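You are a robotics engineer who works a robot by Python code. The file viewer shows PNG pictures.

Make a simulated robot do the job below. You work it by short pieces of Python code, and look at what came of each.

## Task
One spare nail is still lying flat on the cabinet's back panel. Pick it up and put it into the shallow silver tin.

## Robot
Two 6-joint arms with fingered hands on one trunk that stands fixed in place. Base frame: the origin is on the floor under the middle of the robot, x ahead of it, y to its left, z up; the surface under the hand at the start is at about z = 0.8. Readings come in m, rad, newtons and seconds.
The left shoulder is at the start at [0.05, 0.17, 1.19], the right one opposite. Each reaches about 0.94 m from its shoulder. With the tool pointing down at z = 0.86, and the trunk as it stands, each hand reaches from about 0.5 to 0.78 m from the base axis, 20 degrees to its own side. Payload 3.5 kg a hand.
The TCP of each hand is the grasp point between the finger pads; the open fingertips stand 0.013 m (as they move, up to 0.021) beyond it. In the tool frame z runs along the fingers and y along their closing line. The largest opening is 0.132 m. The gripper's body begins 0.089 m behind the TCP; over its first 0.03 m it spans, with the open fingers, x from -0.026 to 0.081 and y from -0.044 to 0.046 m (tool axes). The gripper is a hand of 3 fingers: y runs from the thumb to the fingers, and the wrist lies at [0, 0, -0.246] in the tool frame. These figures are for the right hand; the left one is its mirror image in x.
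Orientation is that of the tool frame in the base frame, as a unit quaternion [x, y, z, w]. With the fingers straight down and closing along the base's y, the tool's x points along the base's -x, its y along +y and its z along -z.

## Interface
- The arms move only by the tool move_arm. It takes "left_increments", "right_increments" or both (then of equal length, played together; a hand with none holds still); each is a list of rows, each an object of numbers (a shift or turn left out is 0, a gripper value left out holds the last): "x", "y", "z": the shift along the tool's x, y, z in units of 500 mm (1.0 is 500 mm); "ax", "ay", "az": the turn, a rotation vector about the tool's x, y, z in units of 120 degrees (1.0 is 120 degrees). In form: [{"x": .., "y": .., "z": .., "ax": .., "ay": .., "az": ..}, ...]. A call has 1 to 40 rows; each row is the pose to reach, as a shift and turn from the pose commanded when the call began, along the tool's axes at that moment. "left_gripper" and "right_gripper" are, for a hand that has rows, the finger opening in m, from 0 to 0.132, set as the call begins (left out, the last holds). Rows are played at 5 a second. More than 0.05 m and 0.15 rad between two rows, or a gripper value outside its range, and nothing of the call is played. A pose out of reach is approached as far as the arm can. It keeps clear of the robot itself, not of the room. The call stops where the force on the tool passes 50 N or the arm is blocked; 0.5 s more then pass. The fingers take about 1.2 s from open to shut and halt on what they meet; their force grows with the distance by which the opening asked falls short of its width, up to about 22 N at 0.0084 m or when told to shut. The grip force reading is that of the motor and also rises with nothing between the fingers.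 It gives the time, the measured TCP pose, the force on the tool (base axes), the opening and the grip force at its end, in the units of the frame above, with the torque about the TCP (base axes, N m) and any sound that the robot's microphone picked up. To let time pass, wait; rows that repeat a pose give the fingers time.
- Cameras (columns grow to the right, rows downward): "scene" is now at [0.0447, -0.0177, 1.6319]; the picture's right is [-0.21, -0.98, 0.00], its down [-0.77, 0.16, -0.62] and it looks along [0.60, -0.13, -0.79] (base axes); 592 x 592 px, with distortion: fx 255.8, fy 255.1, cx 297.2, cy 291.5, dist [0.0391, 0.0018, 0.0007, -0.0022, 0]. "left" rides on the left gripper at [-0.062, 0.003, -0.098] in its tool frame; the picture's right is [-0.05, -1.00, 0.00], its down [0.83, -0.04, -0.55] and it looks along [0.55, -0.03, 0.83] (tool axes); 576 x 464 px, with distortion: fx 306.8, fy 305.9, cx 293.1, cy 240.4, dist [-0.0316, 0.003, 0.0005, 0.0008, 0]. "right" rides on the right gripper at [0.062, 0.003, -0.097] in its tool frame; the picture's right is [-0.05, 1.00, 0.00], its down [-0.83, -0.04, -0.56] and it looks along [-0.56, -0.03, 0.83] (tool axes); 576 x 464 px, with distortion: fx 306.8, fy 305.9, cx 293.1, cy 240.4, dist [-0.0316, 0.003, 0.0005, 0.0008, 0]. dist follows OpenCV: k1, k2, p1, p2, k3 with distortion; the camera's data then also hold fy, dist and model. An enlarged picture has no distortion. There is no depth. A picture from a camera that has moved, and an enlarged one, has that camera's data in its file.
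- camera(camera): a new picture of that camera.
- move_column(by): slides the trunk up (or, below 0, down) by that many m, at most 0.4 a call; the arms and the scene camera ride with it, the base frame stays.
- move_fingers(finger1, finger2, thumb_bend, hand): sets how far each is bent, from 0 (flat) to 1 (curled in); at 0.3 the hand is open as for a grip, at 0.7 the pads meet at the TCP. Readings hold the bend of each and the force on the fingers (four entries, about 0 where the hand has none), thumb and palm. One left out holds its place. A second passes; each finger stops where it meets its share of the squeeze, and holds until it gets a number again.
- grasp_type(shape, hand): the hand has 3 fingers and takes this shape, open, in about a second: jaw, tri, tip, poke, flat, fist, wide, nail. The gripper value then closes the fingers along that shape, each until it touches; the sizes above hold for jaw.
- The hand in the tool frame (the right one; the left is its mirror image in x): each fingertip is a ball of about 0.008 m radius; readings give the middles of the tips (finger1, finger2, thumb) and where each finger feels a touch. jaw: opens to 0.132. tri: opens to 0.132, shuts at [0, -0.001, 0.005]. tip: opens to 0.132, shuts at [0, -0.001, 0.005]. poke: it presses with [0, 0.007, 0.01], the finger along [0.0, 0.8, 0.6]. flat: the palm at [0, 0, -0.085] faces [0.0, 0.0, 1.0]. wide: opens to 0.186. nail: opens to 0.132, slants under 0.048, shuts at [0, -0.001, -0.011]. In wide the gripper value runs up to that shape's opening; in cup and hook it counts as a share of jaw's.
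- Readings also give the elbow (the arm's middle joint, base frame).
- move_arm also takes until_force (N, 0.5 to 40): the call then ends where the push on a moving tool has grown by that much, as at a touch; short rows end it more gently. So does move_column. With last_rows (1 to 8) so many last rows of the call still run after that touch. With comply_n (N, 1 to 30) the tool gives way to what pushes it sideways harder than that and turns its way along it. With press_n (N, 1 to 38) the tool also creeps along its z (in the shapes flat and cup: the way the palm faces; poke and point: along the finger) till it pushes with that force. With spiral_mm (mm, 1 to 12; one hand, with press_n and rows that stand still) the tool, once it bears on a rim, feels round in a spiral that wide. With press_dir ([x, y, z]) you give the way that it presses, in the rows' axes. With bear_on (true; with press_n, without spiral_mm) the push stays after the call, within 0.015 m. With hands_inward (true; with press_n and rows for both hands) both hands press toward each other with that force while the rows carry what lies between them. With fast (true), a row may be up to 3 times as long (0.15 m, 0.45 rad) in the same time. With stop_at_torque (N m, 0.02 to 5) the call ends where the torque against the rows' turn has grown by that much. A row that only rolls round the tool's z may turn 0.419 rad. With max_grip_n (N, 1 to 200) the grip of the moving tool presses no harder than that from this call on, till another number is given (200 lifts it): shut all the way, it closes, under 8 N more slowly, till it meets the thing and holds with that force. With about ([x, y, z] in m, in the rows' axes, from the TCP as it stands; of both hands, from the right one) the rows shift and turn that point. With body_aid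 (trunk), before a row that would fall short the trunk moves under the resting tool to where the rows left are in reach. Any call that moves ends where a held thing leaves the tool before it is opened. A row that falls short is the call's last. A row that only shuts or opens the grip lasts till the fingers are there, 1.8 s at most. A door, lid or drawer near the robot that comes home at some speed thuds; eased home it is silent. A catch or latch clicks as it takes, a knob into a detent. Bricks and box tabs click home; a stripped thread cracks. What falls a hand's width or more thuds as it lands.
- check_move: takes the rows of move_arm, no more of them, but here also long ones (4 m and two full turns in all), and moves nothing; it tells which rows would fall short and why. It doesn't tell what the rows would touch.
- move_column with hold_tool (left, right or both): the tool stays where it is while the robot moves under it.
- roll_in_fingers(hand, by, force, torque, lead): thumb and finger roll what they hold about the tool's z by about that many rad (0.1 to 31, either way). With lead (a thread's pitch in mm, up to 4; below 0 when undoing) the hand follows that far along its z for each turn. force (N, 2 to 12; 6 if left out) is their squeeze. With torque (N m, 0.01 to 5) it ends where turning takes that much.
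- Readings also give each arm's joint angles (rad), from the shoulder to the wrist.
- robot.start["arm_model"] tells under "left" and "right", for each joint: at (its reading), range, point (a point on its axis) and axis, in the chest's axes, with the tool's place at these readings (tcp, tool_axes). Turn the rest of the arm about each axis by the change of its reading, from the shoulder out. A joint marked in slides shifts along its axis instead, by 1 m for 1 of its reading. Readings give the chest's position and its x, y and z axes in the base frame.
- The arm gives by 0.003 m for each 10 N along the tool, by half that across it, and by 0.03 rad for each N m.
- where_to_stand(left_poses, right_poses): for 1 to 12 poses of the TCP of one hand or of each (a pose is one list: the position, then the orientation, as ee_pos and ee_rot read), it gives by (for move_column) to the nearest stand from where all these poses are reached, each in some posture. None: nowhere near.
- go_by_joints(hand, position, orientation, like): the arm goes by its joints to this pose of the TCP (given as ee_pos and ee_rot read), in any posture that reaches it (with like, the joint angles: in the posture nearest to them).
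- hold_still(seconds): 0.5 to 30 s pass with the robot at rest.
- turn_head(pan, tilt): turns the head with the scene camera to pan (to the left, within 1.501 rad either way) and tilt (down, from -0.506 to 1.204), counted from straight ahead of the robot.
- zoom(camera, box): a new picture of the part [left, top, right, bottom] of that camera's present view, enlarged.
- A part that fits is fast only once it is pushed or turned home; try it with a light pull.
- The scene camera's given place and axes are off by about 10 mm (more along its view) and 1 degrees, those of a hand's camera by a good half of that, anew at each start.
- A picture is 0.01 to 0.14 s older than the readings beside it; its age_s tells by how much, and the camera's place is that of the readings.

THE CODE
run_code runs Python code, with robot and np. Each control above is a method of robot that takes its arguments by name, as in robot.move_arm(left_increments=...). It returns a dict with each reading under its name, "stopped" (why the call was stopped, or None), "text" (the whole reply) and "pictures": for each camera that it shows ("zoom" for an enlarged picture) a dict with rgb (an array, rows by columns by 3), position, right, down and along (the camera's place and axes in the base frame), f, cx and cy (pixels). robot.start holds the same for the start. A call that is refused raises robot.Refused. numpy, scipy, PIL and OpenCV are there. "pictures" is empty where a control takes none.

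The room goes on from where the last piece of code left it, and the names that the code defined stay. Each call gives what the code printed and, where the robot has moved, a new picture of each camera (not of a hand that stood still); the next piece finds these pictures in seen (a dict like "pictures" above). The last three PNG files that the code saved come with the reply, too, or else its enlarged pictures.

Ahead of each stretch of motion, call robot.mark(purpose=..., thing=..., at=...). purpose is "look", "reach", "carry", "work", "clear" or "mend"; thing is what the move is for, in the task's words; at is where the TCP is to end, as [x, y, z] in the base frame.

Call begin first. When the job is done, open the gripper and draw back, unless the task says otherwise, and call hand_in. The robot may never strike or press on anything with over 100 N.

Request:
begin()

```text
The code runs in /workdir/runs/start0.
t: 0.0
left_ee_pos: [0.6839, 0.1702, 1.0982]
left_ee_rot: [0.001, 1.0, 0.0, -0.001]
left_ft_force: [0.0, -0.1, 0.6]
left_ft_torque: [0.02, 0.02, 0.01]
left_opening: 0.1316
left_grip_force: 0.1
left_shape: jaw
left_bend: [0.3, 0.3, 0.3]
left_finger forces: [0.0, 0.1, 0.0, 0.1, 0.0, 0.1]
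left_fingertips: [[-0.0125, 0.0738, 0.0062], [0.0123, 0.0739, 0.0054], [0.0002, -0.0748, 0.0045]]
left_joint angles: [0.0, 1.813, 0.0, 0.23, 0.0, -1.813, 1.571]
left_elbow: [0.5865, 0.1702, 1.3236]
right_ee_pos: [0.6837, -0.1707, 1.0784]
right_ee_rot: [0.0, 1.0, 0.001, -0.001]
right_ft_force: [-0.2, 0.1, -0.3]
right_ft_torque: [-0.01, 0.0, -0.01]
right_opening: 0.132
right_grip_force: 0.0
right_shape: jaw
right_bend: [0.3, 0.3, 0.3]
right_finger forces: [0.0, 0.1, 0.1, 0.0, 0.0, 0.0]
right_fingertips: [[0.0123, 0.0743, 0.0053], [-0.0127, 0.0739, 0.0047], [-0.0007, -0.075, 0.0036]]
right_joint angles: [0.0, 1.784, 0.0, 0.227, 0.0, -1.784, -1.571]
right_elbow: [0.5845, -0.1714, 1.3049]
trunk travel left (down, up): [-0.675, 0.035]
chest position: [0.0018, 0.0002, 1.1885]
chest axes: [[1.0, 0.0, -0.0012], [0.0, 1.0, 0.0], [0.0012, 0.0, 1.0]]
head pan, tilt: [-0.211, 0.906]
at 0 s; pictures: scene, right, left
```

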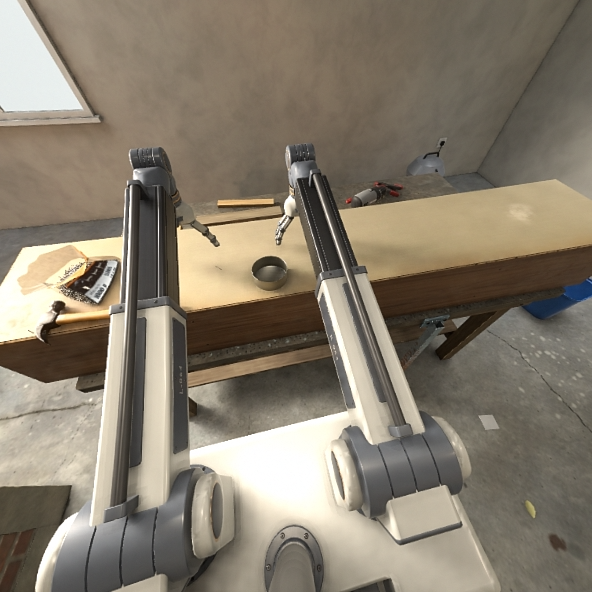

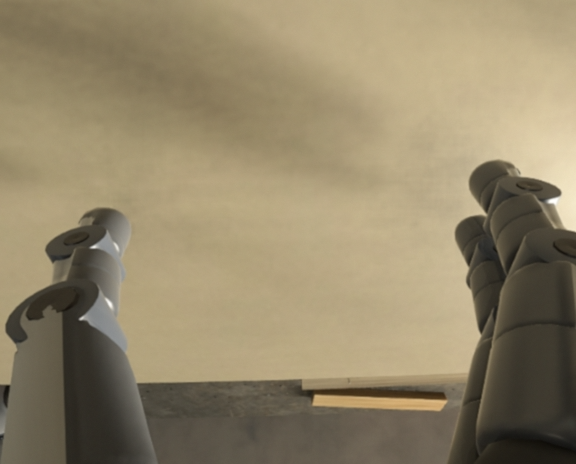

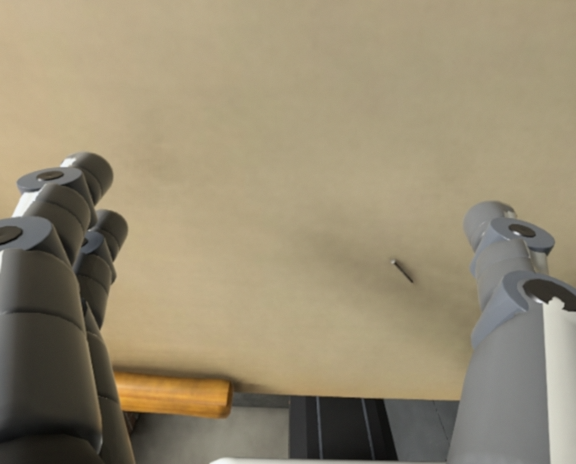

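```python
print(robot.start.keys())
for k,v in robot.start['pictures'].items():
    print(k,{a:b for a,b in v.items() if a!='rgb'})
print(robot.start['arm_model'])
from PIL import Image
z1=robot.zoom(camera='scene',box=[190,220,310,340])
z2=robot.zoom(camera='left',box=[360,230,440,310])
z3=robot.zoom(camera='scene',box=[0,170,300,400])
for z in (z1,z2,z3):
    print(z['text']); print({a:b for a,b in z['pictures']['zoom'].items() if a!='rgb'}, z['pictures']['zoom']['rgb'].shape)
```

```text
dict_keys(['stopped', 'text', 't', 'left_ee_pos', 'left_ee_rot', 'left_ft_force', 'left_ft_torque', 'left_opening', 'left_grip_force', 'left_shape', 'left_bend', 'left_finger forces', 'left_fingertips', 'left_joint angles', 'left_elbow', 'right_ee_pos', 'right_ee_rot', 'right_ft_force', 'right_ft_torque', 'right_opening', 'right_grip_force', 'right_shape', 'right_bend', 'right_finger forces', 'right_fingertips', 'right_joint angles', 'right_elbow', 'trunk travel left (down, up)', 'chest position', 'chest axes', 'head pan, tilt', 'pictures', 'arm_model'])
scene {'position': array([ 0.0447, -0.0177,  1.6319]), 'right': array([-2.089e-01, -9.779e-01,  3.000e-04]), 'down': array([-0.7701,  0.1644, -0.6164]), 'along': array([ 0.6027, -0.129 , -0.7875]), 'f': 255.8, 'cx': 297.2, 'cy': 291.5, 'fy': 255.1, 'dist': array([ 0.0391,  0.0018,  0.0007, -0.0022,  0.    ]), 'model': 'radial', 'age_s': 0.021}
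right {'position': array([ 0.6209, -0.1662,  1.1763]), 'right': array([5.330e-02, 9.985e-01, 5.000e-04]), 'down': array([ 0.8317, -0.0446,  0.5534]), 'along': array([ 0.5526, -0.029 , -0.833 ]), 'f': 306.8, 'cx': 293.1, 'cy': 240.4, 'fy': 305.9, 'dist': array([-0.0316,  0.003 ,  0.0005,  0.0008,  0.    ]), 'model': 'radial', 'age_s': 0.037}
left {'position': array([0.7465, 0.1742, 1.1952]), 'right': array([ 0.0536, -0.9985, -0.001 ]), 'down': array([-0.829 , -0.045 ,  0.5574]), 'along': array([-0.5566, -0.0291, -0.8302]), 'f': 306.8, 'cx': 293.1, 'cy': 240.4, 'fy': 305.9, 'dist': array([-0.0316,  0.003 ,  0.0005,  0.0008,  0.    ]), 'model': 'radial', 'age_s': 0.047}
{'left': {'at': [0.0, 1.81392, 0.0, 0.23126, 0.0, -1.81357, 1.5708], 'range': [[-1.8675, 1.8675], [0.66323, 2.40855], [0.0, 0.0], [0.0, 0.27925], [-2.86234, 2.86234], [-2.00713, 2.00713], [-3.00197, 3.00197]], 'point': [[0.0487, 0.17, -0.1292], [0.0485, 0.17, 0.0008], [0.3396, 0.17, 0.0734], [0.5834, 0.17, 0.1341], [0.5834, 0.17, 0.1341], [0.6804, 0.17, 0.1583], [0.6805, 0.17, 0.0933]], 'axis': [[-0.0012, 0.0, 1.0], [0.0, -1.0, 0.0], [0.0, 0.0, 0.0], [0.9703, 0.0, 0.2418], [-0.9703, 0.0, -0.2418], [0.0, -1.0, -0.0001], [-0.0015, -0.0001, 1.0]], 'slides': [False, False, False, True, False, False, False], 'tcp': [0.6808, 0.17, -0.088], 'tool_axes': [[-1.0, 0.0, -0.0015], [0.0, 1.0, 0.0001], [0.0015, 0.0001, -1.0]]}, 'right': {'at': [0.0, 1.78408, 0.0, 0.22637, 0.0, -1.78373, -1.5708], 'range': [[-1.8675, 1.8675], [0.66323, 2.40855], [0.0, 0.0], [0.0, 0.27925], [-2.86234, 2.86234], [-2.00713, 2.00713], [-3.00197, 3.00197]], 'point': [[0.0487, -0.17, -0.1292], [0.0485, -0.17, 0.0008], [0.3417, -0.17, 0.0647], [0.5824, -0.17, 0.1171], [0.5824, -0.17, 0.1171], [0.6801, -0.17, 0.1384], [0.6802, -0.17, 0.0734]], 'axis':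 [[0.0012, 0.0, -1.0], [0.0, -1.0, 0.0], [0.0, 0.0, 0.0], [0.9771, 0.0, 0.2128], [0.9771, 0.0, 0.2128], [0.0, -1.0, 0.0], [0.0015, 0.0, -1.0]], 'slides': [False, False, False, True, False, False, False], 'tcp': [0.6805, -0.17, -0.108], 'tool_axes': [[-1.0, 0.0001, -0.0015], [0.0001, 1.0, 0.0], [0.0015, 0.0, -1.0]]}}
4.93 times; it has an f, cx and cy of its own
{'position': array([ 0.0447, -0.0177,  1.6319]), 'right': array([-2.089e-01, -9.779e-01,  3.000e-04]), 'down': array([-0.7701,  0.1644, -0.6164]), 'along': array([ 0.6027, -0.129 , -0.7875]), 'f': 1260.7, 'cx': 526.0, 'cy': 352.5, 'age_s': 0.021} (592, 592, 3)
5.70 times; it has an f, cx and cy of its own
{'position': array([0.7465, 0.1742, 1.1952]), 'right': array([ 0.0536, -0.9985, -0.001 ]), 'down': array([-0.829 , -0.045 ,  0.5574]), 'along': array([-0.5566, -0.0291, -0.8302]), 'f': 1748.0, 'cx': -324.4, 'cy': 59.9, 'age_s': 0.047} (461, 576, 3)
2.08 times; it has an f, cx and cy of its own
{'position': array([ 0.0447, -0.0177,  1.6319]), 'right': array([-2.089e-01, -9.779e-01,  3.000e-04]), 'down': array([-0.7701,  0.1644, -0.6164]), 'along': array([ 0.6027, -0.129 , -0.7875]), 'f': 533.1, 'cx': 585.9, 'cy': 309.4, 'age_s': 0.021} (592, 592, 3)
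at 0 s; pictures: 002_zoom.png, 003_zoom.png, 004_zoom.png
```

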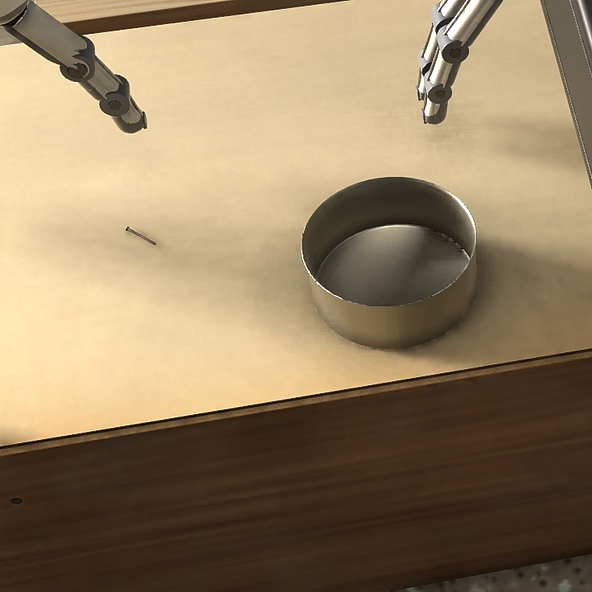

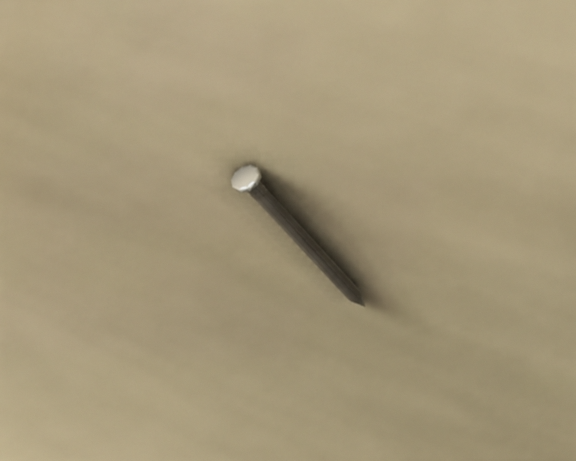

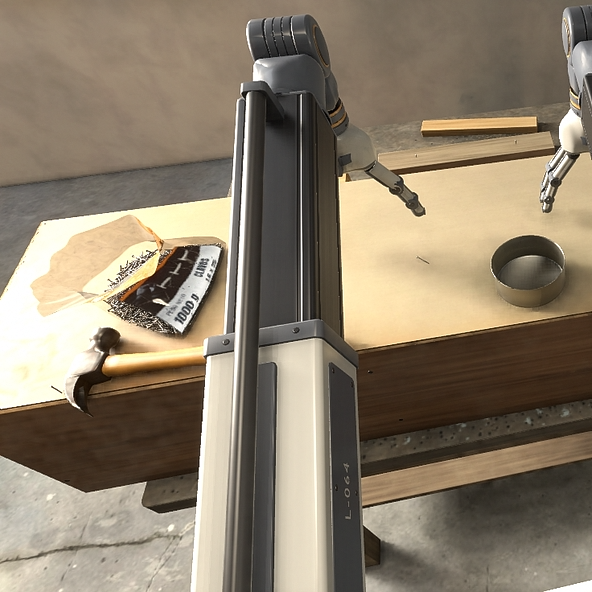

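```python
import cv2
from scipy.spatial.transform import Rotation as Rot
def ray(c,u,v):
    if 'dist' in c and c.get('dist') is not None:
        K=np.array([[c['f'],0,c['cx']],[0,c.get('fy',c['f']),c['cy']],[0,0,1]])
        x,y=cv2.undistortPoints(np.array([[[u,v]]],float),K,np.array(c['dist'],float))[0,0]
    else:
        x=(u-c['cx'])/c['f']; y=(v-c['cy'])/c['f']
    d=x*np.array(c['right'])+y*np.array(c['down'])+np.array(c['along'])
    return np.array(c['position']),d/np.linalg.norm(d)
def tri(rs):
    A=np.zeros((3,3));b=np.zeros(3)
    for o,d in rs:
        M=np.eye(3)-np.outer(d,d);A+=M;b+=M@o
    p=np.linalg.solve(A,b)
    return p,[np.linalg.norm(np.cross(p-o,d)) for o,d in rs]
def onz(c,u,v,z):
    o,d=ray(c,u,v);return o+d*(z-o[2])/d[2]
def proj(c,p):
    q=np.array(p)-c['position'];x=q@c['right']/(q@c['along']);y=q@c['down']/(q@c['along'])
    if c.get('dist') is not None:
        K=np.array([[c['f'],0,c['cx']],[0,c.get('fy',c['f']),c['cy']],[0,0,1]])
        return cv2.projectPoints(np.array([[x,y,1.]]),np.zeros(3),np.zeros(3),K,np.array(c['dist'],float))[0][0,0]
    return np.array([c['cx']+c['f']*x,c['cy']+c['f']*y])
S1=z1['pictures']['zoom'];L1=z2['pictures']['zoom']
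print(tri([ray(S1,127,229),ray(L1,246,178)]))
print(tri([ray(S1,157,245),ray(L1,364,305)]))
for z in (0.94,0.95,0.96,0.97):
    print(z,onz(L1,246,178,z),onz(L1,364,305,z),onz(S1,127,229,z),onz(S1,157,245,z))
z4=robot.zoom(camera='scene',box=[240,243,300,303])
z5=robot.zoom(camera='scene',box=[300,130,592,330])
z6=robot.zoom(camera='scene',box=[0,220,140,360])
print({a:b for a,b in z4['pictures']['zoom'].items() if a!='rgb'})
```

```text
(array([0.63881541, 0.11160675, 1.05234342]), [np.float64(0.0019195459826218397), np.float64(0.0019195459826218519)])
(array([0.62168115, 0.09397573, 1.05147873]), [np.float64(0.001620856677582597), np.float64(0.0016208566775824432)])
0.94 [0.55494901 0.05898128 0.94      ] [0.52545568 0.02882022 0.94      ] [0.75281595 0.1387091  0.94      ] [0.73140676 0.11710496 0.94      ]
0.95 [0.56245493 0.06349612 0.95      ] [0.53411729 0.03451692 0.95      ] [0.74258158 0.13644853 0.95      ] [0.72148182 0.11515663 0.95      ]
0.96 [0.56996085 0.06801096 0.96      ] [0.5427789  0.04021362 0.96      ] [0.73234721 0.13418795 0.96      ] [0.71155688 0.1132083  0.96      ]
0.97 [0.57746676 0.0725258  0.97      ] [0.55144051 0.04591032 0.97      ] [0.72211284 0.13192738 0.97      ] [0.70163193 0.11125997 0.97      ]
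{'position': array([ 0.0447, -0.0177,  1.6319]), 'right': array([-2.089e-01, -9.779e-01,  3.000e-04]), 'down': array([-0.7701,  0.1644, -0.6164]), 'along': array([ 0.6027, -0.129 , -0.7875]), 'f': 2521.4, 'cx': 563.0, 'cy': 478.6, 'age_s': 0.021}
at 0 s; pictures: 005_zoom.png, 006_zoom.png, 007_zoom.png
```

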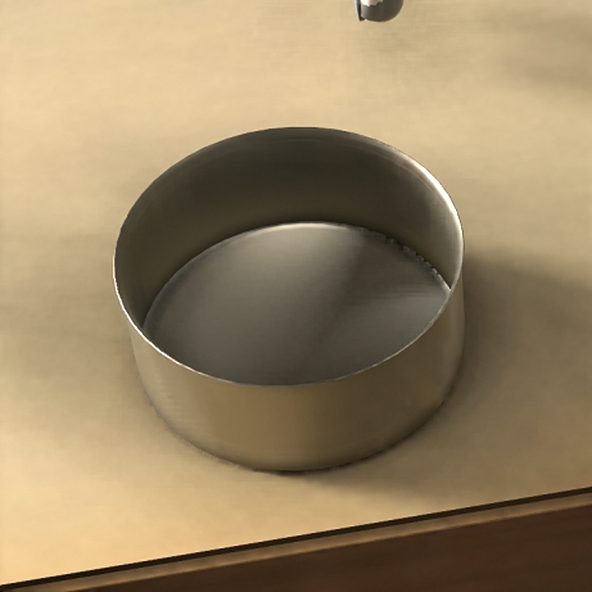

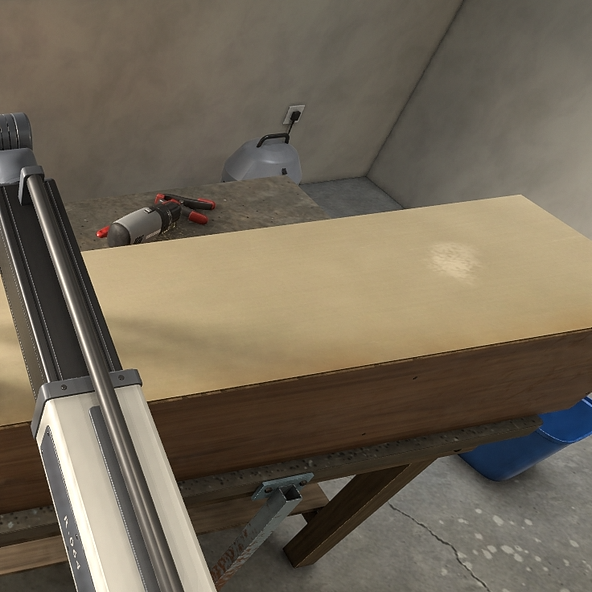

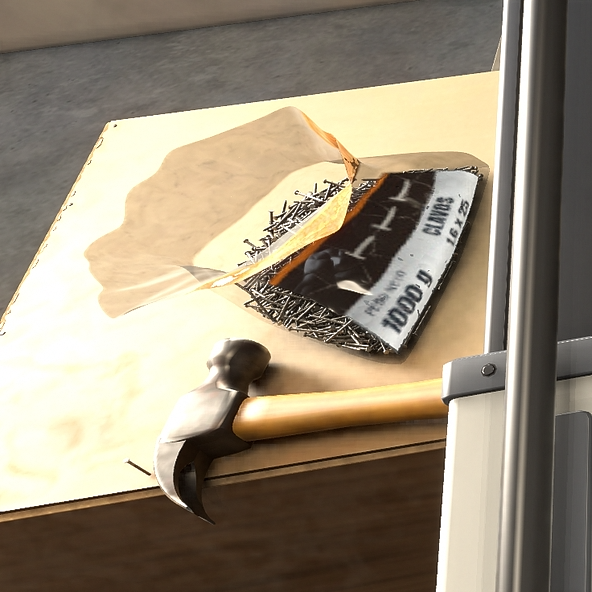

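```python
z7=robot.zoom(camera='scene',box=[10,310,60,360])
print({a:b for a,b in z7['pictures']['zoom'].items() if a!='rgb'})
z8=robot.zoom(camera='scene',box=[195,243,245,293])
print({a:b for a,b in z8['pictures']['zoom'].items() if a!='rgb'})
z9=robot.zoom(camera='scene',box=[0,240,100,340])
```

```text
{'position': array([ 0.0447, -0.0177,  1.6319]), 'right': array([-2.089e-01, -9.779e-01,  3.000e-04]), 'down': array([-0.7701,  0.1644, -0.6164]), 'along': array([ 0.6027, -0.129 , -0.7875]), 'f': 3123.3, 'cx': 3349.9, 'cy': -213.0, 'age_s': 0.021}
{'position': array([ 0.0447, -0.0177,  1.6319]), 'right': array([-2.089e-01, -9.779e-01,  3.000e-04]), 'down': array([-0.7701,  0.1644, -0.6164]), 'along': array([ 0.6027, -0.129 , -0.7875]), 'f': 3030.4, 'cx': 1203.8, 'cy': 574.3, 'age_s': 0.021}
at 0 s; pictures: 008_zoom.png, 009_zoom.png, 010_zoom.png
```

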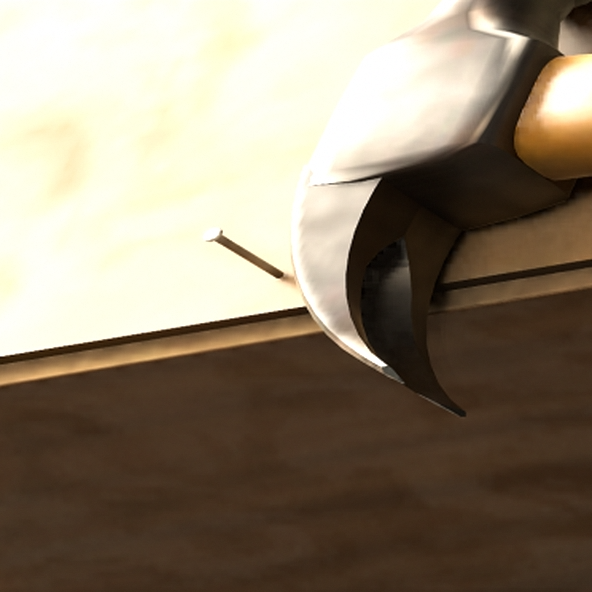

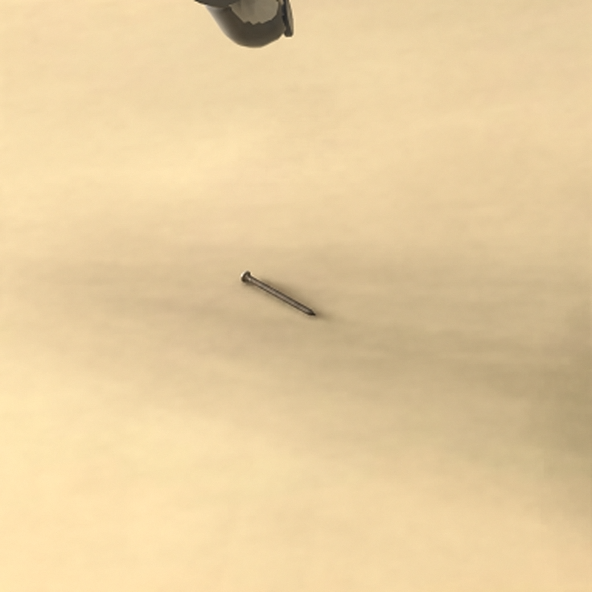

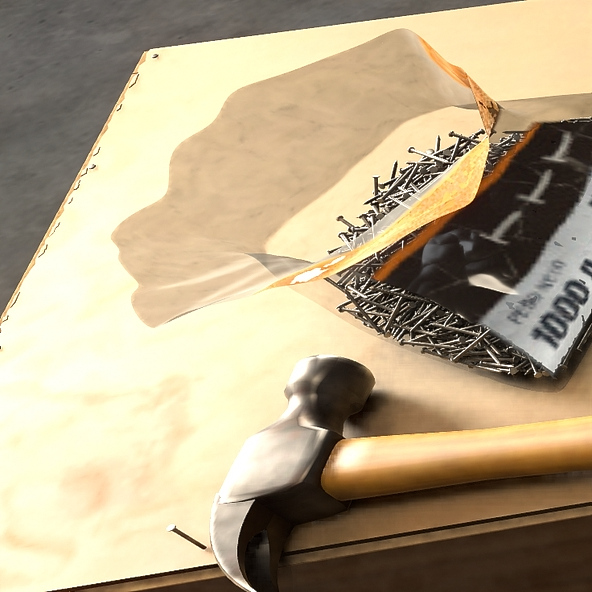

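```python
st=robot.start
def tips(r,h):
    R=Rot.from_quat(r[h+'_ee_rot']);return np.array(r[h+'_ee_pos'])+R.apply(np.array(r[h+'_fingertips']))
for h in ('left','right'):
    for p in tips(st,h):
        print(h,p.round(4),'S1',proj(S1,p).round(1),'own',proj(st['pictures'][h],p).round(1))
T=z4['pictures']['zoom']
rim=[(114,268),(464,248),(300,127),(280,385),(140,335),(200,372),(360,371),(430,326),(150,187),(210,146),(400,150),(445,192)]
base=[(290,471),(220,462),(360,459),(420,425),(170,428)]
from scipy.optimize import least_squares
def circ(pts,z):
    P=np.array([onz(T,u,v,z)[:2] for u,v in pts])
    s=least_squares(lambda x:np.linalg.norm(P-x[:2],axis=1)-x[2],[*P.mean(0),0.05]);return s.x.round(4),np.abs(s.fun).max().round(4)
print(circ(base,1.051))
for z in (1.08,1.085,1.09,1.095): print(z,circ(rim,z))
a=robot.zoom(camera='left',box=[440,170,560,290]);b=robot.zoom(camera='left',box=[30,135,170,275])
for z in (a,b):
    c=z['pictures']['zoom']
    print([proj(c,p).round(1) for p in tips(st,'left')],c['f'])
```

```text
left [0.6965 0.244  1.092 ] S1 [-104.5  149.7] own [ 97.3 188.4]
left [0.6717 0.2441 1.0928] S1 [-109.   176.1] own [113.7 244.7]
left [0.6835 0.0954 1.0937] S1 [138.4 127.7] own [481.4 238.4]
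right [ 0.6714 -0.0964  1.0733] S1 [443.6 122.2] own [489.4 191.4]
right [ 0.6964 -0.0968  1.0738] S1 [437.8  96.8] own [471.2 247.7]
right [ 0.6844 -0.2457  1.0746] S1 [657.6  76.9] own [104.5 240.7]
(array([ 0.5564, -0.0449,  0.0489]), np.float64(0.0007))
1.08 (array([ 0.5686, -0.0462,  0.0525]), np.float64(0.0006))
1.085 (array([ 0.5639, -0.0459,  0.052 ]), np.float64(0.0006))
1.09 (array([ 0.5591, -0.0456,  0.0515]), np.float64(0.0006))
1.095 (array([ 0.5544, -0.0454,  0.051 ]), np.float64(0.0006))
[array([-1243.2,    72.7]), array([-1178.6,   287.3]), array([212.5, 263.1])] 1147.8
[array([283.2, 178.4]), array([338.3, 361.4]), array([1524.8,  340.8])] 979.0
at 0 s; pictures: 011_zoom.png, 012_zoom.png
```

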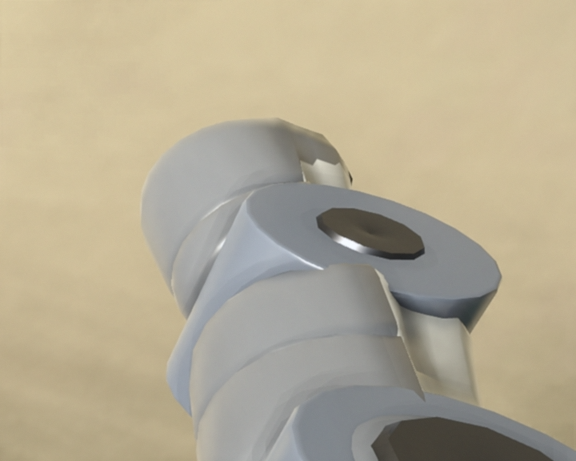

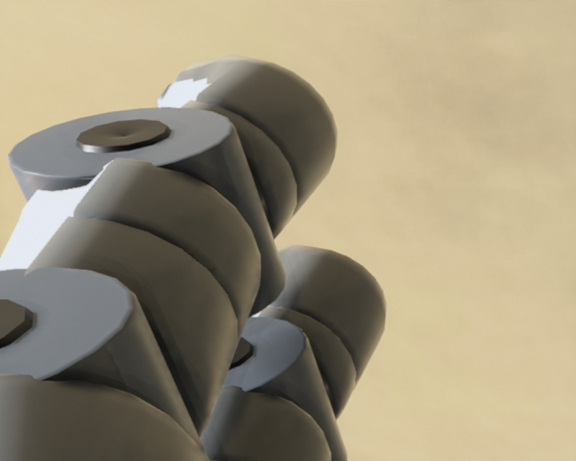

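```python
a=robot.zoom(camera='scene',box=[195,220,245,270]);ca=a['pictures']['zoom']
b=robot.zoom(camera='scene',box=[255,215,305,265]);cb=b['pictures']['zoom']
print([proj(ca,p).round(1) for p in tips(st,'left')],ca['f'])
print([proj(cb,p).round(1) for p in tips(st,'right')],cb['f'])
L1c=dict(L1);L1c['position']=L1['position']+0.0055*L1['down']+0.0028*L1['along']
h,e1=tri([ray(S1,127+9.5,229+8),ray(L1c,246,178)]);t,e2=tri([ray(S1,157+9.5,245+8),ray(L1c,364,305)])
print(h,t,e1,e2,np.linalg.norm(h-t),np.degrees(np.arctan2(*(h-t)[1::-1])))
```

```text
[array([-313.5,  358. ]), array([-324.5,  421.5]), array([271.1, 305. ])] 3035.1
[array([300.6, 352.4]), array([286.7, 291.4]), array([815.2, 243.6])] 3030.4
[0.63128628 0.10810131 1.05055393] [0.61397881 0.09037659 1.04993326] [np.float64(0.00013058009148736446), np.float64(0.0001305800914872609)] [np.float64(0.00031221024487618795), np.float64(0.0003122102448762337)] 0.024781027065414105 45.682408535810744
at 0 s; pictures: 013_zoom.png, 014_zoom.png
```

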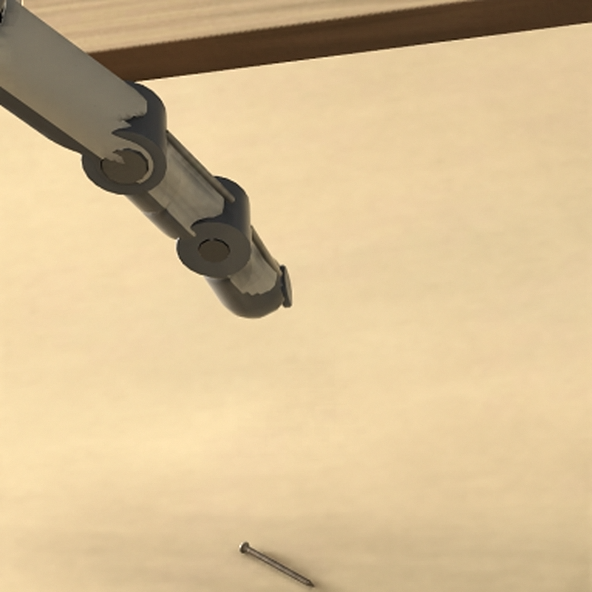

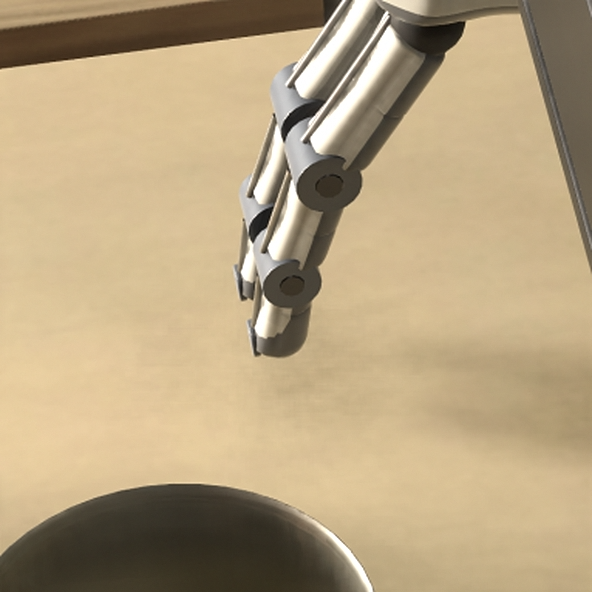

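```python
nail=(h+t)/2; yaw=np.arctan2(*(h-t)[1::-1])
Rdown=Rot.from_quat([0,1,0,0])
Rg=Rot.from_euler('z',yaw)*Rdown
def rows_for(r,poses,hand='left'):
    p0=np.array(r[hand+'_ee_pos']);R0=Rot.from_quat(r[hand+'_ee_rot']);out=[]
    for p,R in poses:
        d=R0.inv().apply(np.array(p)-p0)/0.5;a=(R0.inv()*R).as_rotvec()/np.radians(120)
        out.append(dict(x=float(d[0]),y=float(d[1]),z=float(d[2]),ax=float(a[0]),ay=float(a[1]),az=float(a[2])))
    return out
def line(r,p1,R1,n,hand='left'):
    p0=np.array(r[hand+'_ee_pos']);R0=Rot.from_quat(r[hand+'_ee_rot']);rv=(R0.inv()*R1).as_rotvec()
    ss=[(1-np.cos(np.pi*(i+1)/n))/2 for i in range(n)]
    return [(p0+s*(np.array(p1)-p0),R0*Rot.from_rotvec(s*rv)) for s in ss]
hover=np.array([nail[0],nail[1],1.076])
print(robot.check_move(left_increments=rows_for(st,line(st,hover,Rg,9)))['text'])
robot.mark(purpose='reach',thing='spare nail',at=[float(nail[0]),float(nail[1]),1.053])
r=robot.grasp_type(shape='nail',hand='left');print(r['text'])
r=robot.move_arm(left_increments=rows_for(r,line(r,hover,Rg,9)),left_gripper=0.012);print(r['text'])
```

```text
every row is in reach
left fingertips at the last pose, as now bent (base frame): [[0.577, 0.159, 1.073], [0.56, 0.142, 1.073], [0.675, 0.047, 1.074]]
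t: 0.9
left_ee_pos: [0.684, 0.1704, 1.0977]
left_ee_rot: [0.001, 1.0, 0.0, -0.001]
left_ft_force: [-0.9, -0.3, 0.3]
left_ft_torque: [0.0, -0.03, -0.01]
left_opening: 0.1316
left_grip_force: 0.0
left_shape: nail
left_bend: [0.3, 0.3, 0.3]
left_finger forces: [0.2, 0.1, 0.0, 0.0, 0.1, 0.1]
left_fingertips: [[-0.0125, 0.0738, 0.0062], [0.0123, 0.0739, 0.0054], [0.0002, -0.0748, 0.0045]]
left_joint angles: [0.0, 1.813, 0.0, 0.232, 0.0, -1.813, 1.571]
left_elbow: [0.5845, 0.1685, 1.3229]
right_ee_pos: [0.6838, -0.1705, 1.0779]
right_ee_rot: [0.0, 1.0, 0.001, -0.001]
right_ft_force: [0.4, 0.0, -0.6]
right_ft_torque: [0.01, 0.01, 0.0]
right_opening: 0.132
right_grip_force: 0.0
right_shape: jaw
right_bend: [0.3, 0.3, 0.3]
right_finger forces: [0.0, 0.1, 0.1, 0.1, 0.0, 0.0]
right_fingertips: [[0.0123, 0.0743, 0.0053], [-0.0127, 0.0739, 0.0047], [-0.0007, -0.075, 0.0036]]
right_joint angles: [0.0, 1.784, 0.0, 0.227, 0.0, -1.784, -1.571]
right_elbow: [0.5832, -0.1699, 1.3062]
trunk travel left (down, up): [-0.675, 0.035]
chest position: [0.0018, 0.0002, 1.1885]
chest axes: [[1.0, 0.0, -0.0012], [0.0, 1.0, 0.0], [0.0012, 0.0, 1.0]]
head pan, tilt: [-0.211, 0.906]
t: 3.8
left_ee_pos: [0.6208, 0.0999, 1.0799]
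left_ee_rot: [-0.387, 0.922, 0.001, 0.0]
left_ft_force: [0.0, 0.6, -0.8]
left_ft_torque: [0.01, -0.02, 0.0]
left_opening: 0.0117
left_grip_force: 0.1
left_shape: nail
left_bend: [0.72, 0.72, 0.56]
left_finger forces: [0.0, 0.0, 0.0, 0.1, 0.0, 0.0]
left_fingertips: [[-0.0111, 0.0143, -0.011], [0.0125, 0.0143, -0.0105], [0.0001, -0.015, -0.0119]]
left_joint angles: [-0.124, 1.806, 0.0, 0.171, -0.003, -1.808, 2.491]
left_elbow: [0.527, 0.1098, 1.3052]
right_ee_pos: [0.6839, -0.1706, 1.0779]
right_ee_rot: [0.0, 1.0, 0.001, -0.001]
right_ft_force: [0.5, -0.4, -0.4]
right_ft_torque: [-0.01, -0.02, -0.01]
right_opening: 0.132
right_grip_force: 0.0
right_shape: jaw
right_bend: [0.3, 0.3, 0.3]
right_finger forces: [0.0, 0.2, 0.0, 0.0, 0.1, 0.0]
right_fingertips: [[0.0123, 0.0743, 0.0053], [-0.0127, 0.0739, 0.0047], [-0.0007, -0.075, 0.0036]]
right_joint angles: [0.0, 1.784, 0.0, 0.227, 0.0, -1.784, -1.571]
right_elbow: [0.5888, -0.1701, 1.3031]
left joints allow a turn about the tool's z of: [5.411, -0.524]
trunk travel left (down, up): [-0.675, 0.035]
chest position: [0.0016, 0.0001, 1.1886]
chest axes: [[1.0, 0.0, -0.0011], [0.0, 1.0, 0.0001], [0.0011, -0.0001, 1.0]]
head pan, tilt: [-0.211, 0.906]
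at 4 s; pictures: scene, left
```

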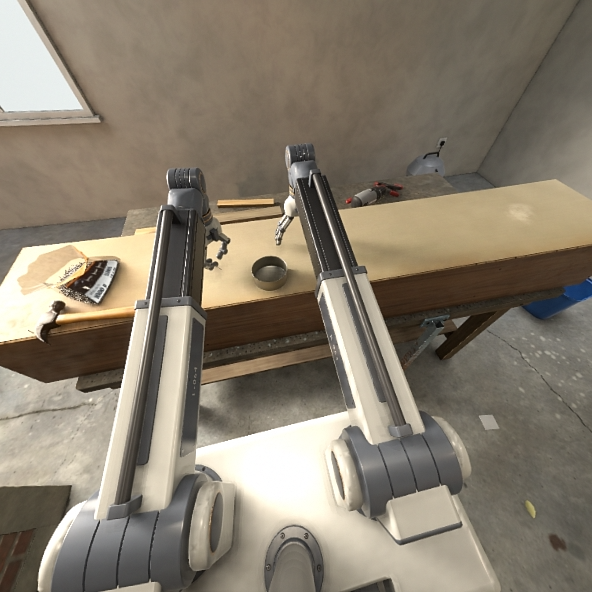

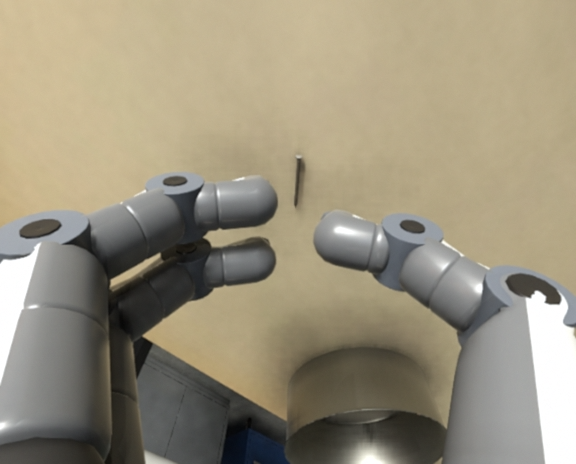

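```python
c=robot.camera(camera='left');print(c['text']);print(c.keys())
a=robot.zoom(camera='left',box=[220,135,380,295]);La=a['pictures']['zoom']
b=robot.zoom(camera='scene',box=[190,230,240,280]);Sb=b['pictures']['zoom']
d=robot.zoom(camera='left',box=[270,330,460,464]);Ld=d['pictures']['zoom']
print({k:v for k,v in La.items() if k!='rgb'})
Lac=dict(La);Lac['position']=La['position']+0.0055*La['down']+0.0028*La['along']
print('tips',[proj(Lac,p).round(1) for p in tips(r,'left')],'nail',proj(Lac,h),proj(Lac,t))
print('scene tips',[proj(Sb,p).round(1) for p in tips(r,'left')],'nail',proj(Sb,h),proj(Sb,t))
```

```text
taken
dict_keys(['stopped', 'text', 'taken', 'pictures'])
{'position': array([0.6613, 0.1461, 1.1762]), 'right': array([ 0.7499, -0.6616, -0.0028]), 'down': array([-0.5494, -0.625 ,  0.5545]), 'along': array([-0.3686, -0.4143, -0.8322]), 'f': 876.4, 'cx': 268.2, 'cy': 303.7, 'age_s': 0.04}
tips [array([147. , 198.2]), array([151.9, 366.3]), array([400.8, 300.2])] nail [288.54525102  65.58482145] [278.84271166 213.55395404]
scene tips [array([247.1, 381.5]), array([318. , 419.9]), array([361.4, 325.9])] nail [325.24668284 450.28323503] [396.85410045 489.18838591]
at 4 s; pictures: 020_zoom.png, 021_zoom.png, 022_zoom.png
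```

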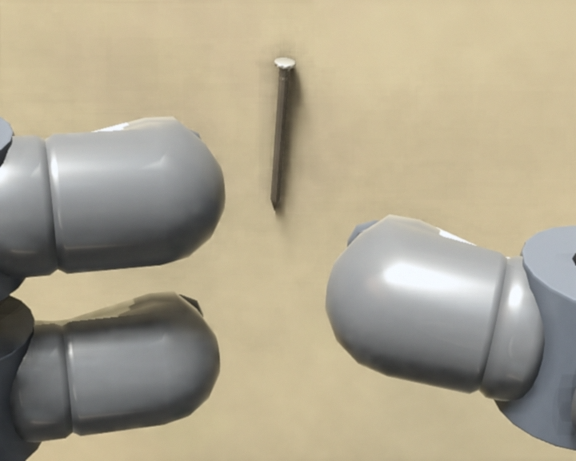

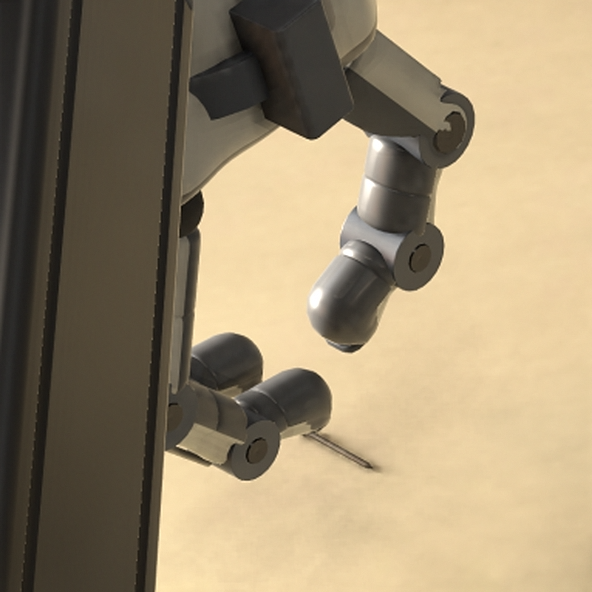

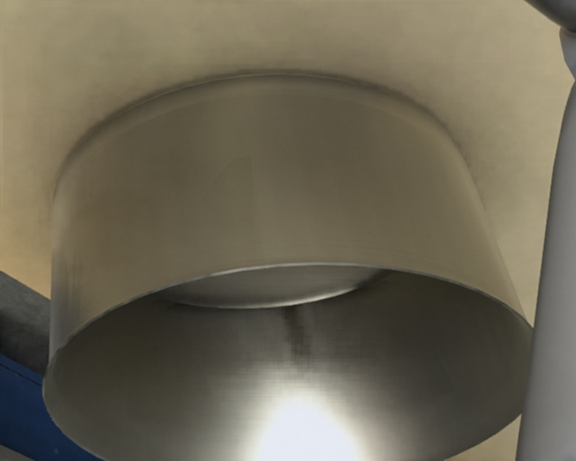

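```python
h2,e1=tri([ray(S1,127+9.5,229+8),ray(L1c,246,178),ray(Lac,284,65)]);t2,e2=tri([ray(S1,157+9.5,245+8),ray(L1c,364,305),ray(Lac,275,209)])
print(h2,t2,np.round(e1,4),np.round(e2,4))
hA,tA=onz(Lac,284,65,1.0507),onz(Lac,275,209,1.05);print(hA,tA,np.linalg.norm(hA-tA),np.degrees(np.arctan2(*(hA-tA)[1::-1])))
# tin
Ldc=dict(Ld);Ldc['position']=Ld['position']+0.0055*Ld['down']+0.0028*Ld['along']
rimL=[(43,390),(70,335),(150,293),(230,270),(310,263),(400,271),(480,295),(520,318),(70,443),(500,432)]
def res(x):
    P=[onz(T,u+19,v+16,x[3])[:2] for u,v in rim]+[onz(Ldc,u,v,x[3])[:2] for u,v in rimL]
    return np.linalg.norm(np.array(P)-x[:2],axis=1)-x[2]
s=least_squares(res,[0.55,-0.05,0.051,1.09]);print('tin',s.x.round(4),np.abs(s.fun).max());tin=s.x
nail=(hA+tA)/2
Rn=Rot.from_quat(r['left_ee_rot'])
print('nail in tool',Rn.inv().apply(nail-np.array(r['left_ee_pos'])))
goal=nail-Rg.apply([0.0004,-0.0004,0]);goal[2]=1.049+0.004;print(goal)
r=robot.move_arm(left_increments=rows_for(r,line(r,goal,Rg,5)),until_force=3)
def show(r,hand='left'):
    print('stopped',r['stopped'],'t',r['t'])
    for k in ('ee_pos','ee_rot','ft_force','ft_torque','opening','grip_force','bend','finger forces','fingertips'): print(' ',k,r[hand+'_'+k])
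    print([l for l in r['text'].split('\n') if not l.startswith(('left_','right_','chest','head','trunk','t:'))])
show(r)
a=robot.zoom(camera='left',box=[220,150,380,310]);Lb=a['pictures']['zoom']
b=robot.zoom(camera='scene',box=[190,240,240,290])
print('nail in tool',Rot.from_quat(r['left_ee_rot']).inv().apply(nail-np.array(r['left_ee_pos'])))
```

```text
[0.63110176 0.10825455 1.05055572] [0.61401236 0.09068831 1.04978426] [0.0003 0.0001 0.0004] [0.0006 0.0002 0.0006]
[0.63087417 0.10864069 1.0507    ] [0.61408095 0.09143981 1.05      ] 0.0240493735283877 45.68707721476386
tin [ 0.5489 -0.0497  0.0511  1.0929] 0.0011128149281313324
nail in tool [-0.00125222 -0.00115359  0.0295489 ]
[0.62247082 0.1006059  1.053     ]
stopped None t 5.4
  ee_pos [0.6231, 0.0995, 1.051]
  ee_rot [-0.391, 0.92, 0.0, 0.002]
  ft_force [1.4, 0.2, -0.1]
  ft_torque [-0.01, 0.01, 0.01]
  opening 0.0116
  grip_force 0.1
  bend [0.72, 0.72, 0.57]
  finger forces [0.1, 0.0, 0.0, 0.1, 0.1, 0.1]
  fingertips [[-0.0111, 0.0143, -0.011], [0.0125, 0.0143, -0.0105], [0.0001, -0.015, -0.0119]]
["left joints allow a turn about the tool's z of: [5.411, -0.524]"]
nail in tool [4.54155186e-05 8.24090384e-04 6.48548144e-04]
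at 5 s; pictures: scene, left, 024_zoom.png, 025_zoom.png
```

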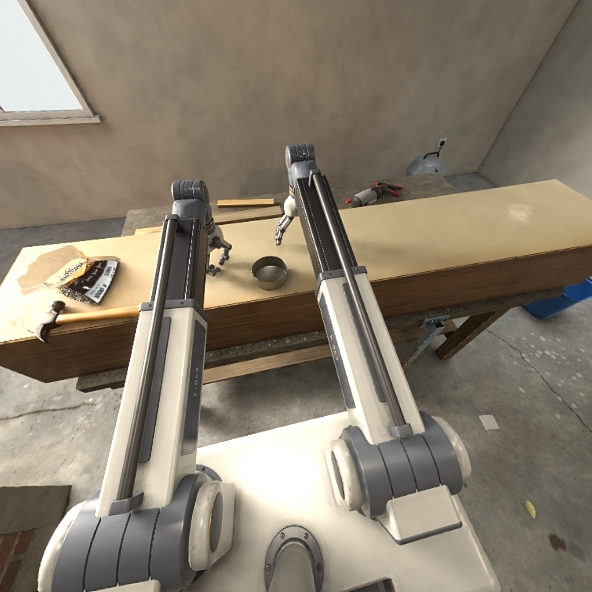

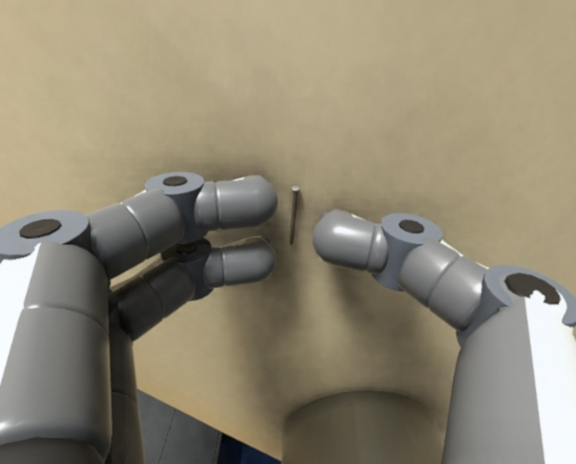

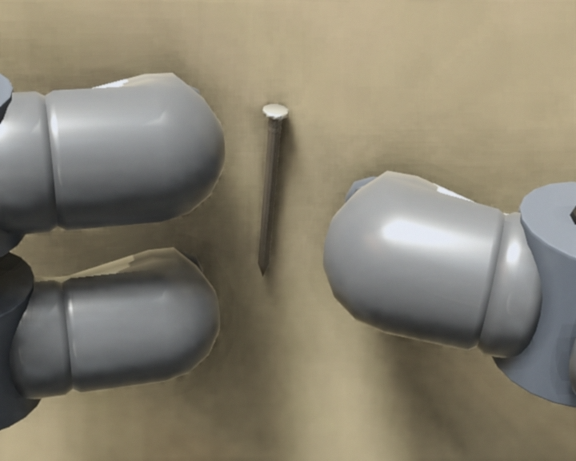

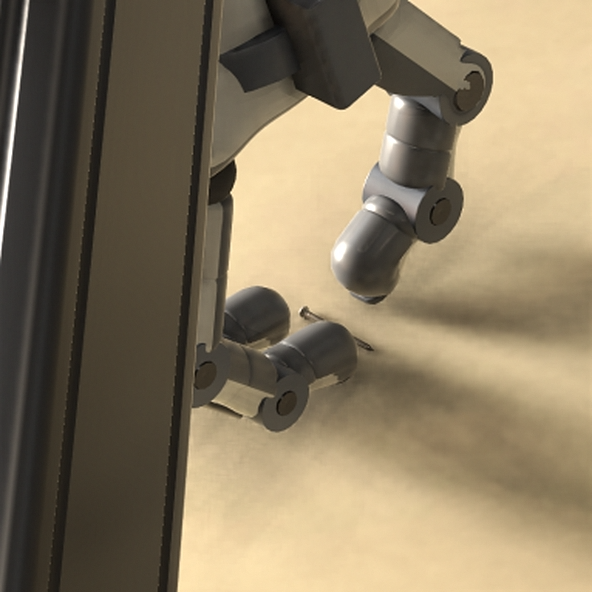

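```python
def corr(c):
    d=dict(c);d['position']=c['position']+0.0055*c['down']+0.0028*c['along'];return d
Lbc=corr(Lb);Rn=Rot.from_quat(r['left_ee_rot']);p=np.array(r['left_ee_pos'])
for q in (onz(Lbc,275,112,1.0507),onz(Lbc,262,275,1.05)): print(q,Rn.inv().apply(q-p))
robot.mark(purpose='reach',thing='spare nail',at=[float(p[0]),float(p[1]),1.047])
r=robot.move_arm(left_increments=[{}]*4,press_n=3);show(r)
if r['left_ft_force'][2]>1.5:
    r=robot.move_arm(left_increments=[{}]*4,left_gripper=0.0,max_grip_n=5,press_n=3);show(r)
a=robot.zoom(camera='left',box=[220,150,380,310]);Lc=a['pictures']['zoom']
b=robot.zoom(camera='scene',box=[190,240,240,290])
```

```text
[0.63153177 0.11012142 1.0507    ] [-0.01349758  0.00130144  0.00034767]
[0.61447701 0.0929336  1.05      ] [0.01071565 0.00165253 0.00095796]
stopped None t 6.4
  ee_pos [0.6235, 0.1, 1.0481]
  ee_rot [-0.391, 0.92, 0.0, 0.002]
  ft_force [-0.9, 0.3, -0.1]
  ft_torque [0.0, -0.01, -0.01]
  opening 0.0116
  grip_force 0.1
  bend [0.72, 0.72, 0.57]
  finger forces [0.0, 0.1, 0.0, 0.0, 0.1, 0.1]
  fingertips [[-0.0111, 0.0143, -0.011], [0.0125, 0.0143, -0.0105], [0.0001, -0.015, -0.0119]]
["left joints allow a turn about the tool's z of: [5.411, -0.524]"]
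at 6 s; pictures: scene, left, 028_zoom.png, 029_zoom.png
```

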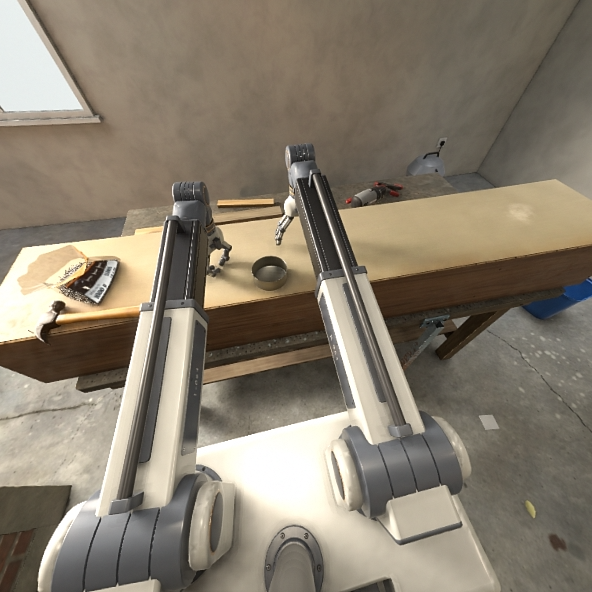

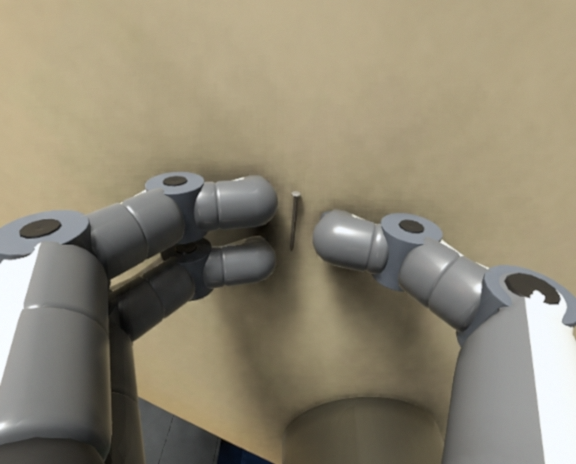

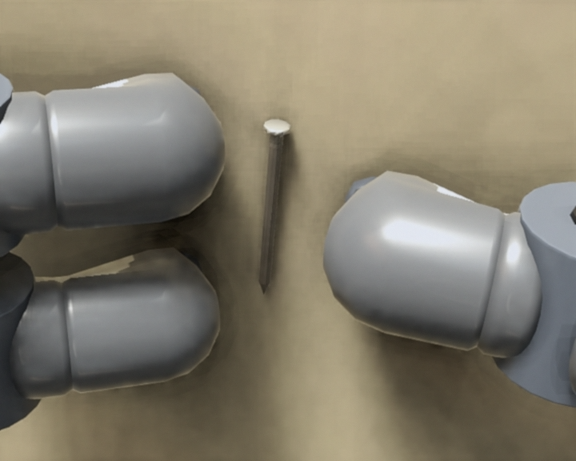

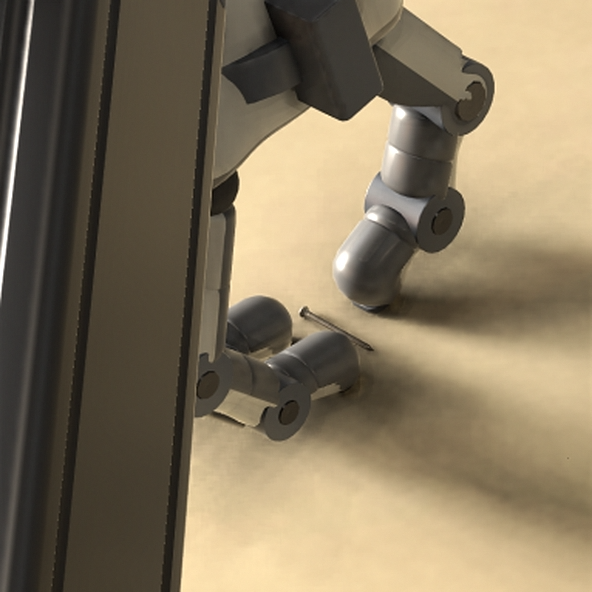

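```python
Lcc=corr(Lc)
print(tri([ray(L1c,246,178),ray(Lac,284,65),ray(Lbc,275,112),ray(Lcc,277,127)]))
print(tri([ray(L1c,364,305),ray(Lac,275,209),ray(Lbc,262,275),ray(Lcc,264,293)]))
r=robot.move_arm(left_increments=[{}]*6,press_n=3);show(r)
if r['left_ft_force'][2]>1.5:
    r=robot.move_arm(left_increments=[{}]*5,left_gripper=0.0,max_grip_n=5,press_n=3);show(r)
a=robot.zoom(camera='left',box=[220,150,380,310]);Le=a['pictures']['zoom']
b=robot.zoom(camera='scene',box=[190,240,240,290])
```

```text
(array([0.63156206, 0.109176  , 1.05050414]), [np.float64(0.0008837316299840731), np.float64(0.0008895293224560715), np.float64(0.000845639883903402), np.float64(0.0010972919756894082)])
(array([0.61439505, 0.09176957, 1.04978844]), [np.float64(0.0010151541013542998), np.float64(0.0005016489834561139), np.float64(0.0009579737148678581), np.float64(0.0007938800015038695)])
stopped None t 7.8
  ee_pos [0.6243, 0.1005, 1.0463]
  ee_rot [-0.391, 0.92, 0.0, 0.002]
  ft_force [0.3, -0.7, 2.7]
  ft_torque [0.01, -0.04, -0.02]
  opening 0.0123
  grip_force 0.1
  bend [0.72, 0.72, 0.57]
  finger forces [0.4, 0.8, 0.1, 0.0, 1.4, 0.0]
  fingertips [[-0.0118, 0.0146, -0.0106], [0.012, 0.0144, -0.0112], [0.0001, -0.015, -0.0119]]
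["left joints allow a turn about the tool's z of: [5.411, -0.524]"]
stopped None t 9.1
  ee_pos [0.6241, 0.1003, 1.0459]
  ee_rot [-0.391, 0.92, 0.0, 0.002]
  ft_force [-0.4, 0.1, 1.4]
  ft_torque [0.0, 0.01, 0.01]
  opening 0.0
  grip_force 4.6
  bend [0.76, 0.76, 0.88]
  finger forces [2.0, 2.9, 0.0, 0.0, 4.6, 0.1]
  fingertips [[-0.0116, 0.0051, -0.011], [0.0119, 0.0048, -0.0107], [-0.0008, -0.0072, -0.0129]]
["left joints allow a turn about the tool's z of: [5.411, -0.524]"]
at 9 s; pictures: scene, left, 033_zoom.png, 034_zoom.png
```

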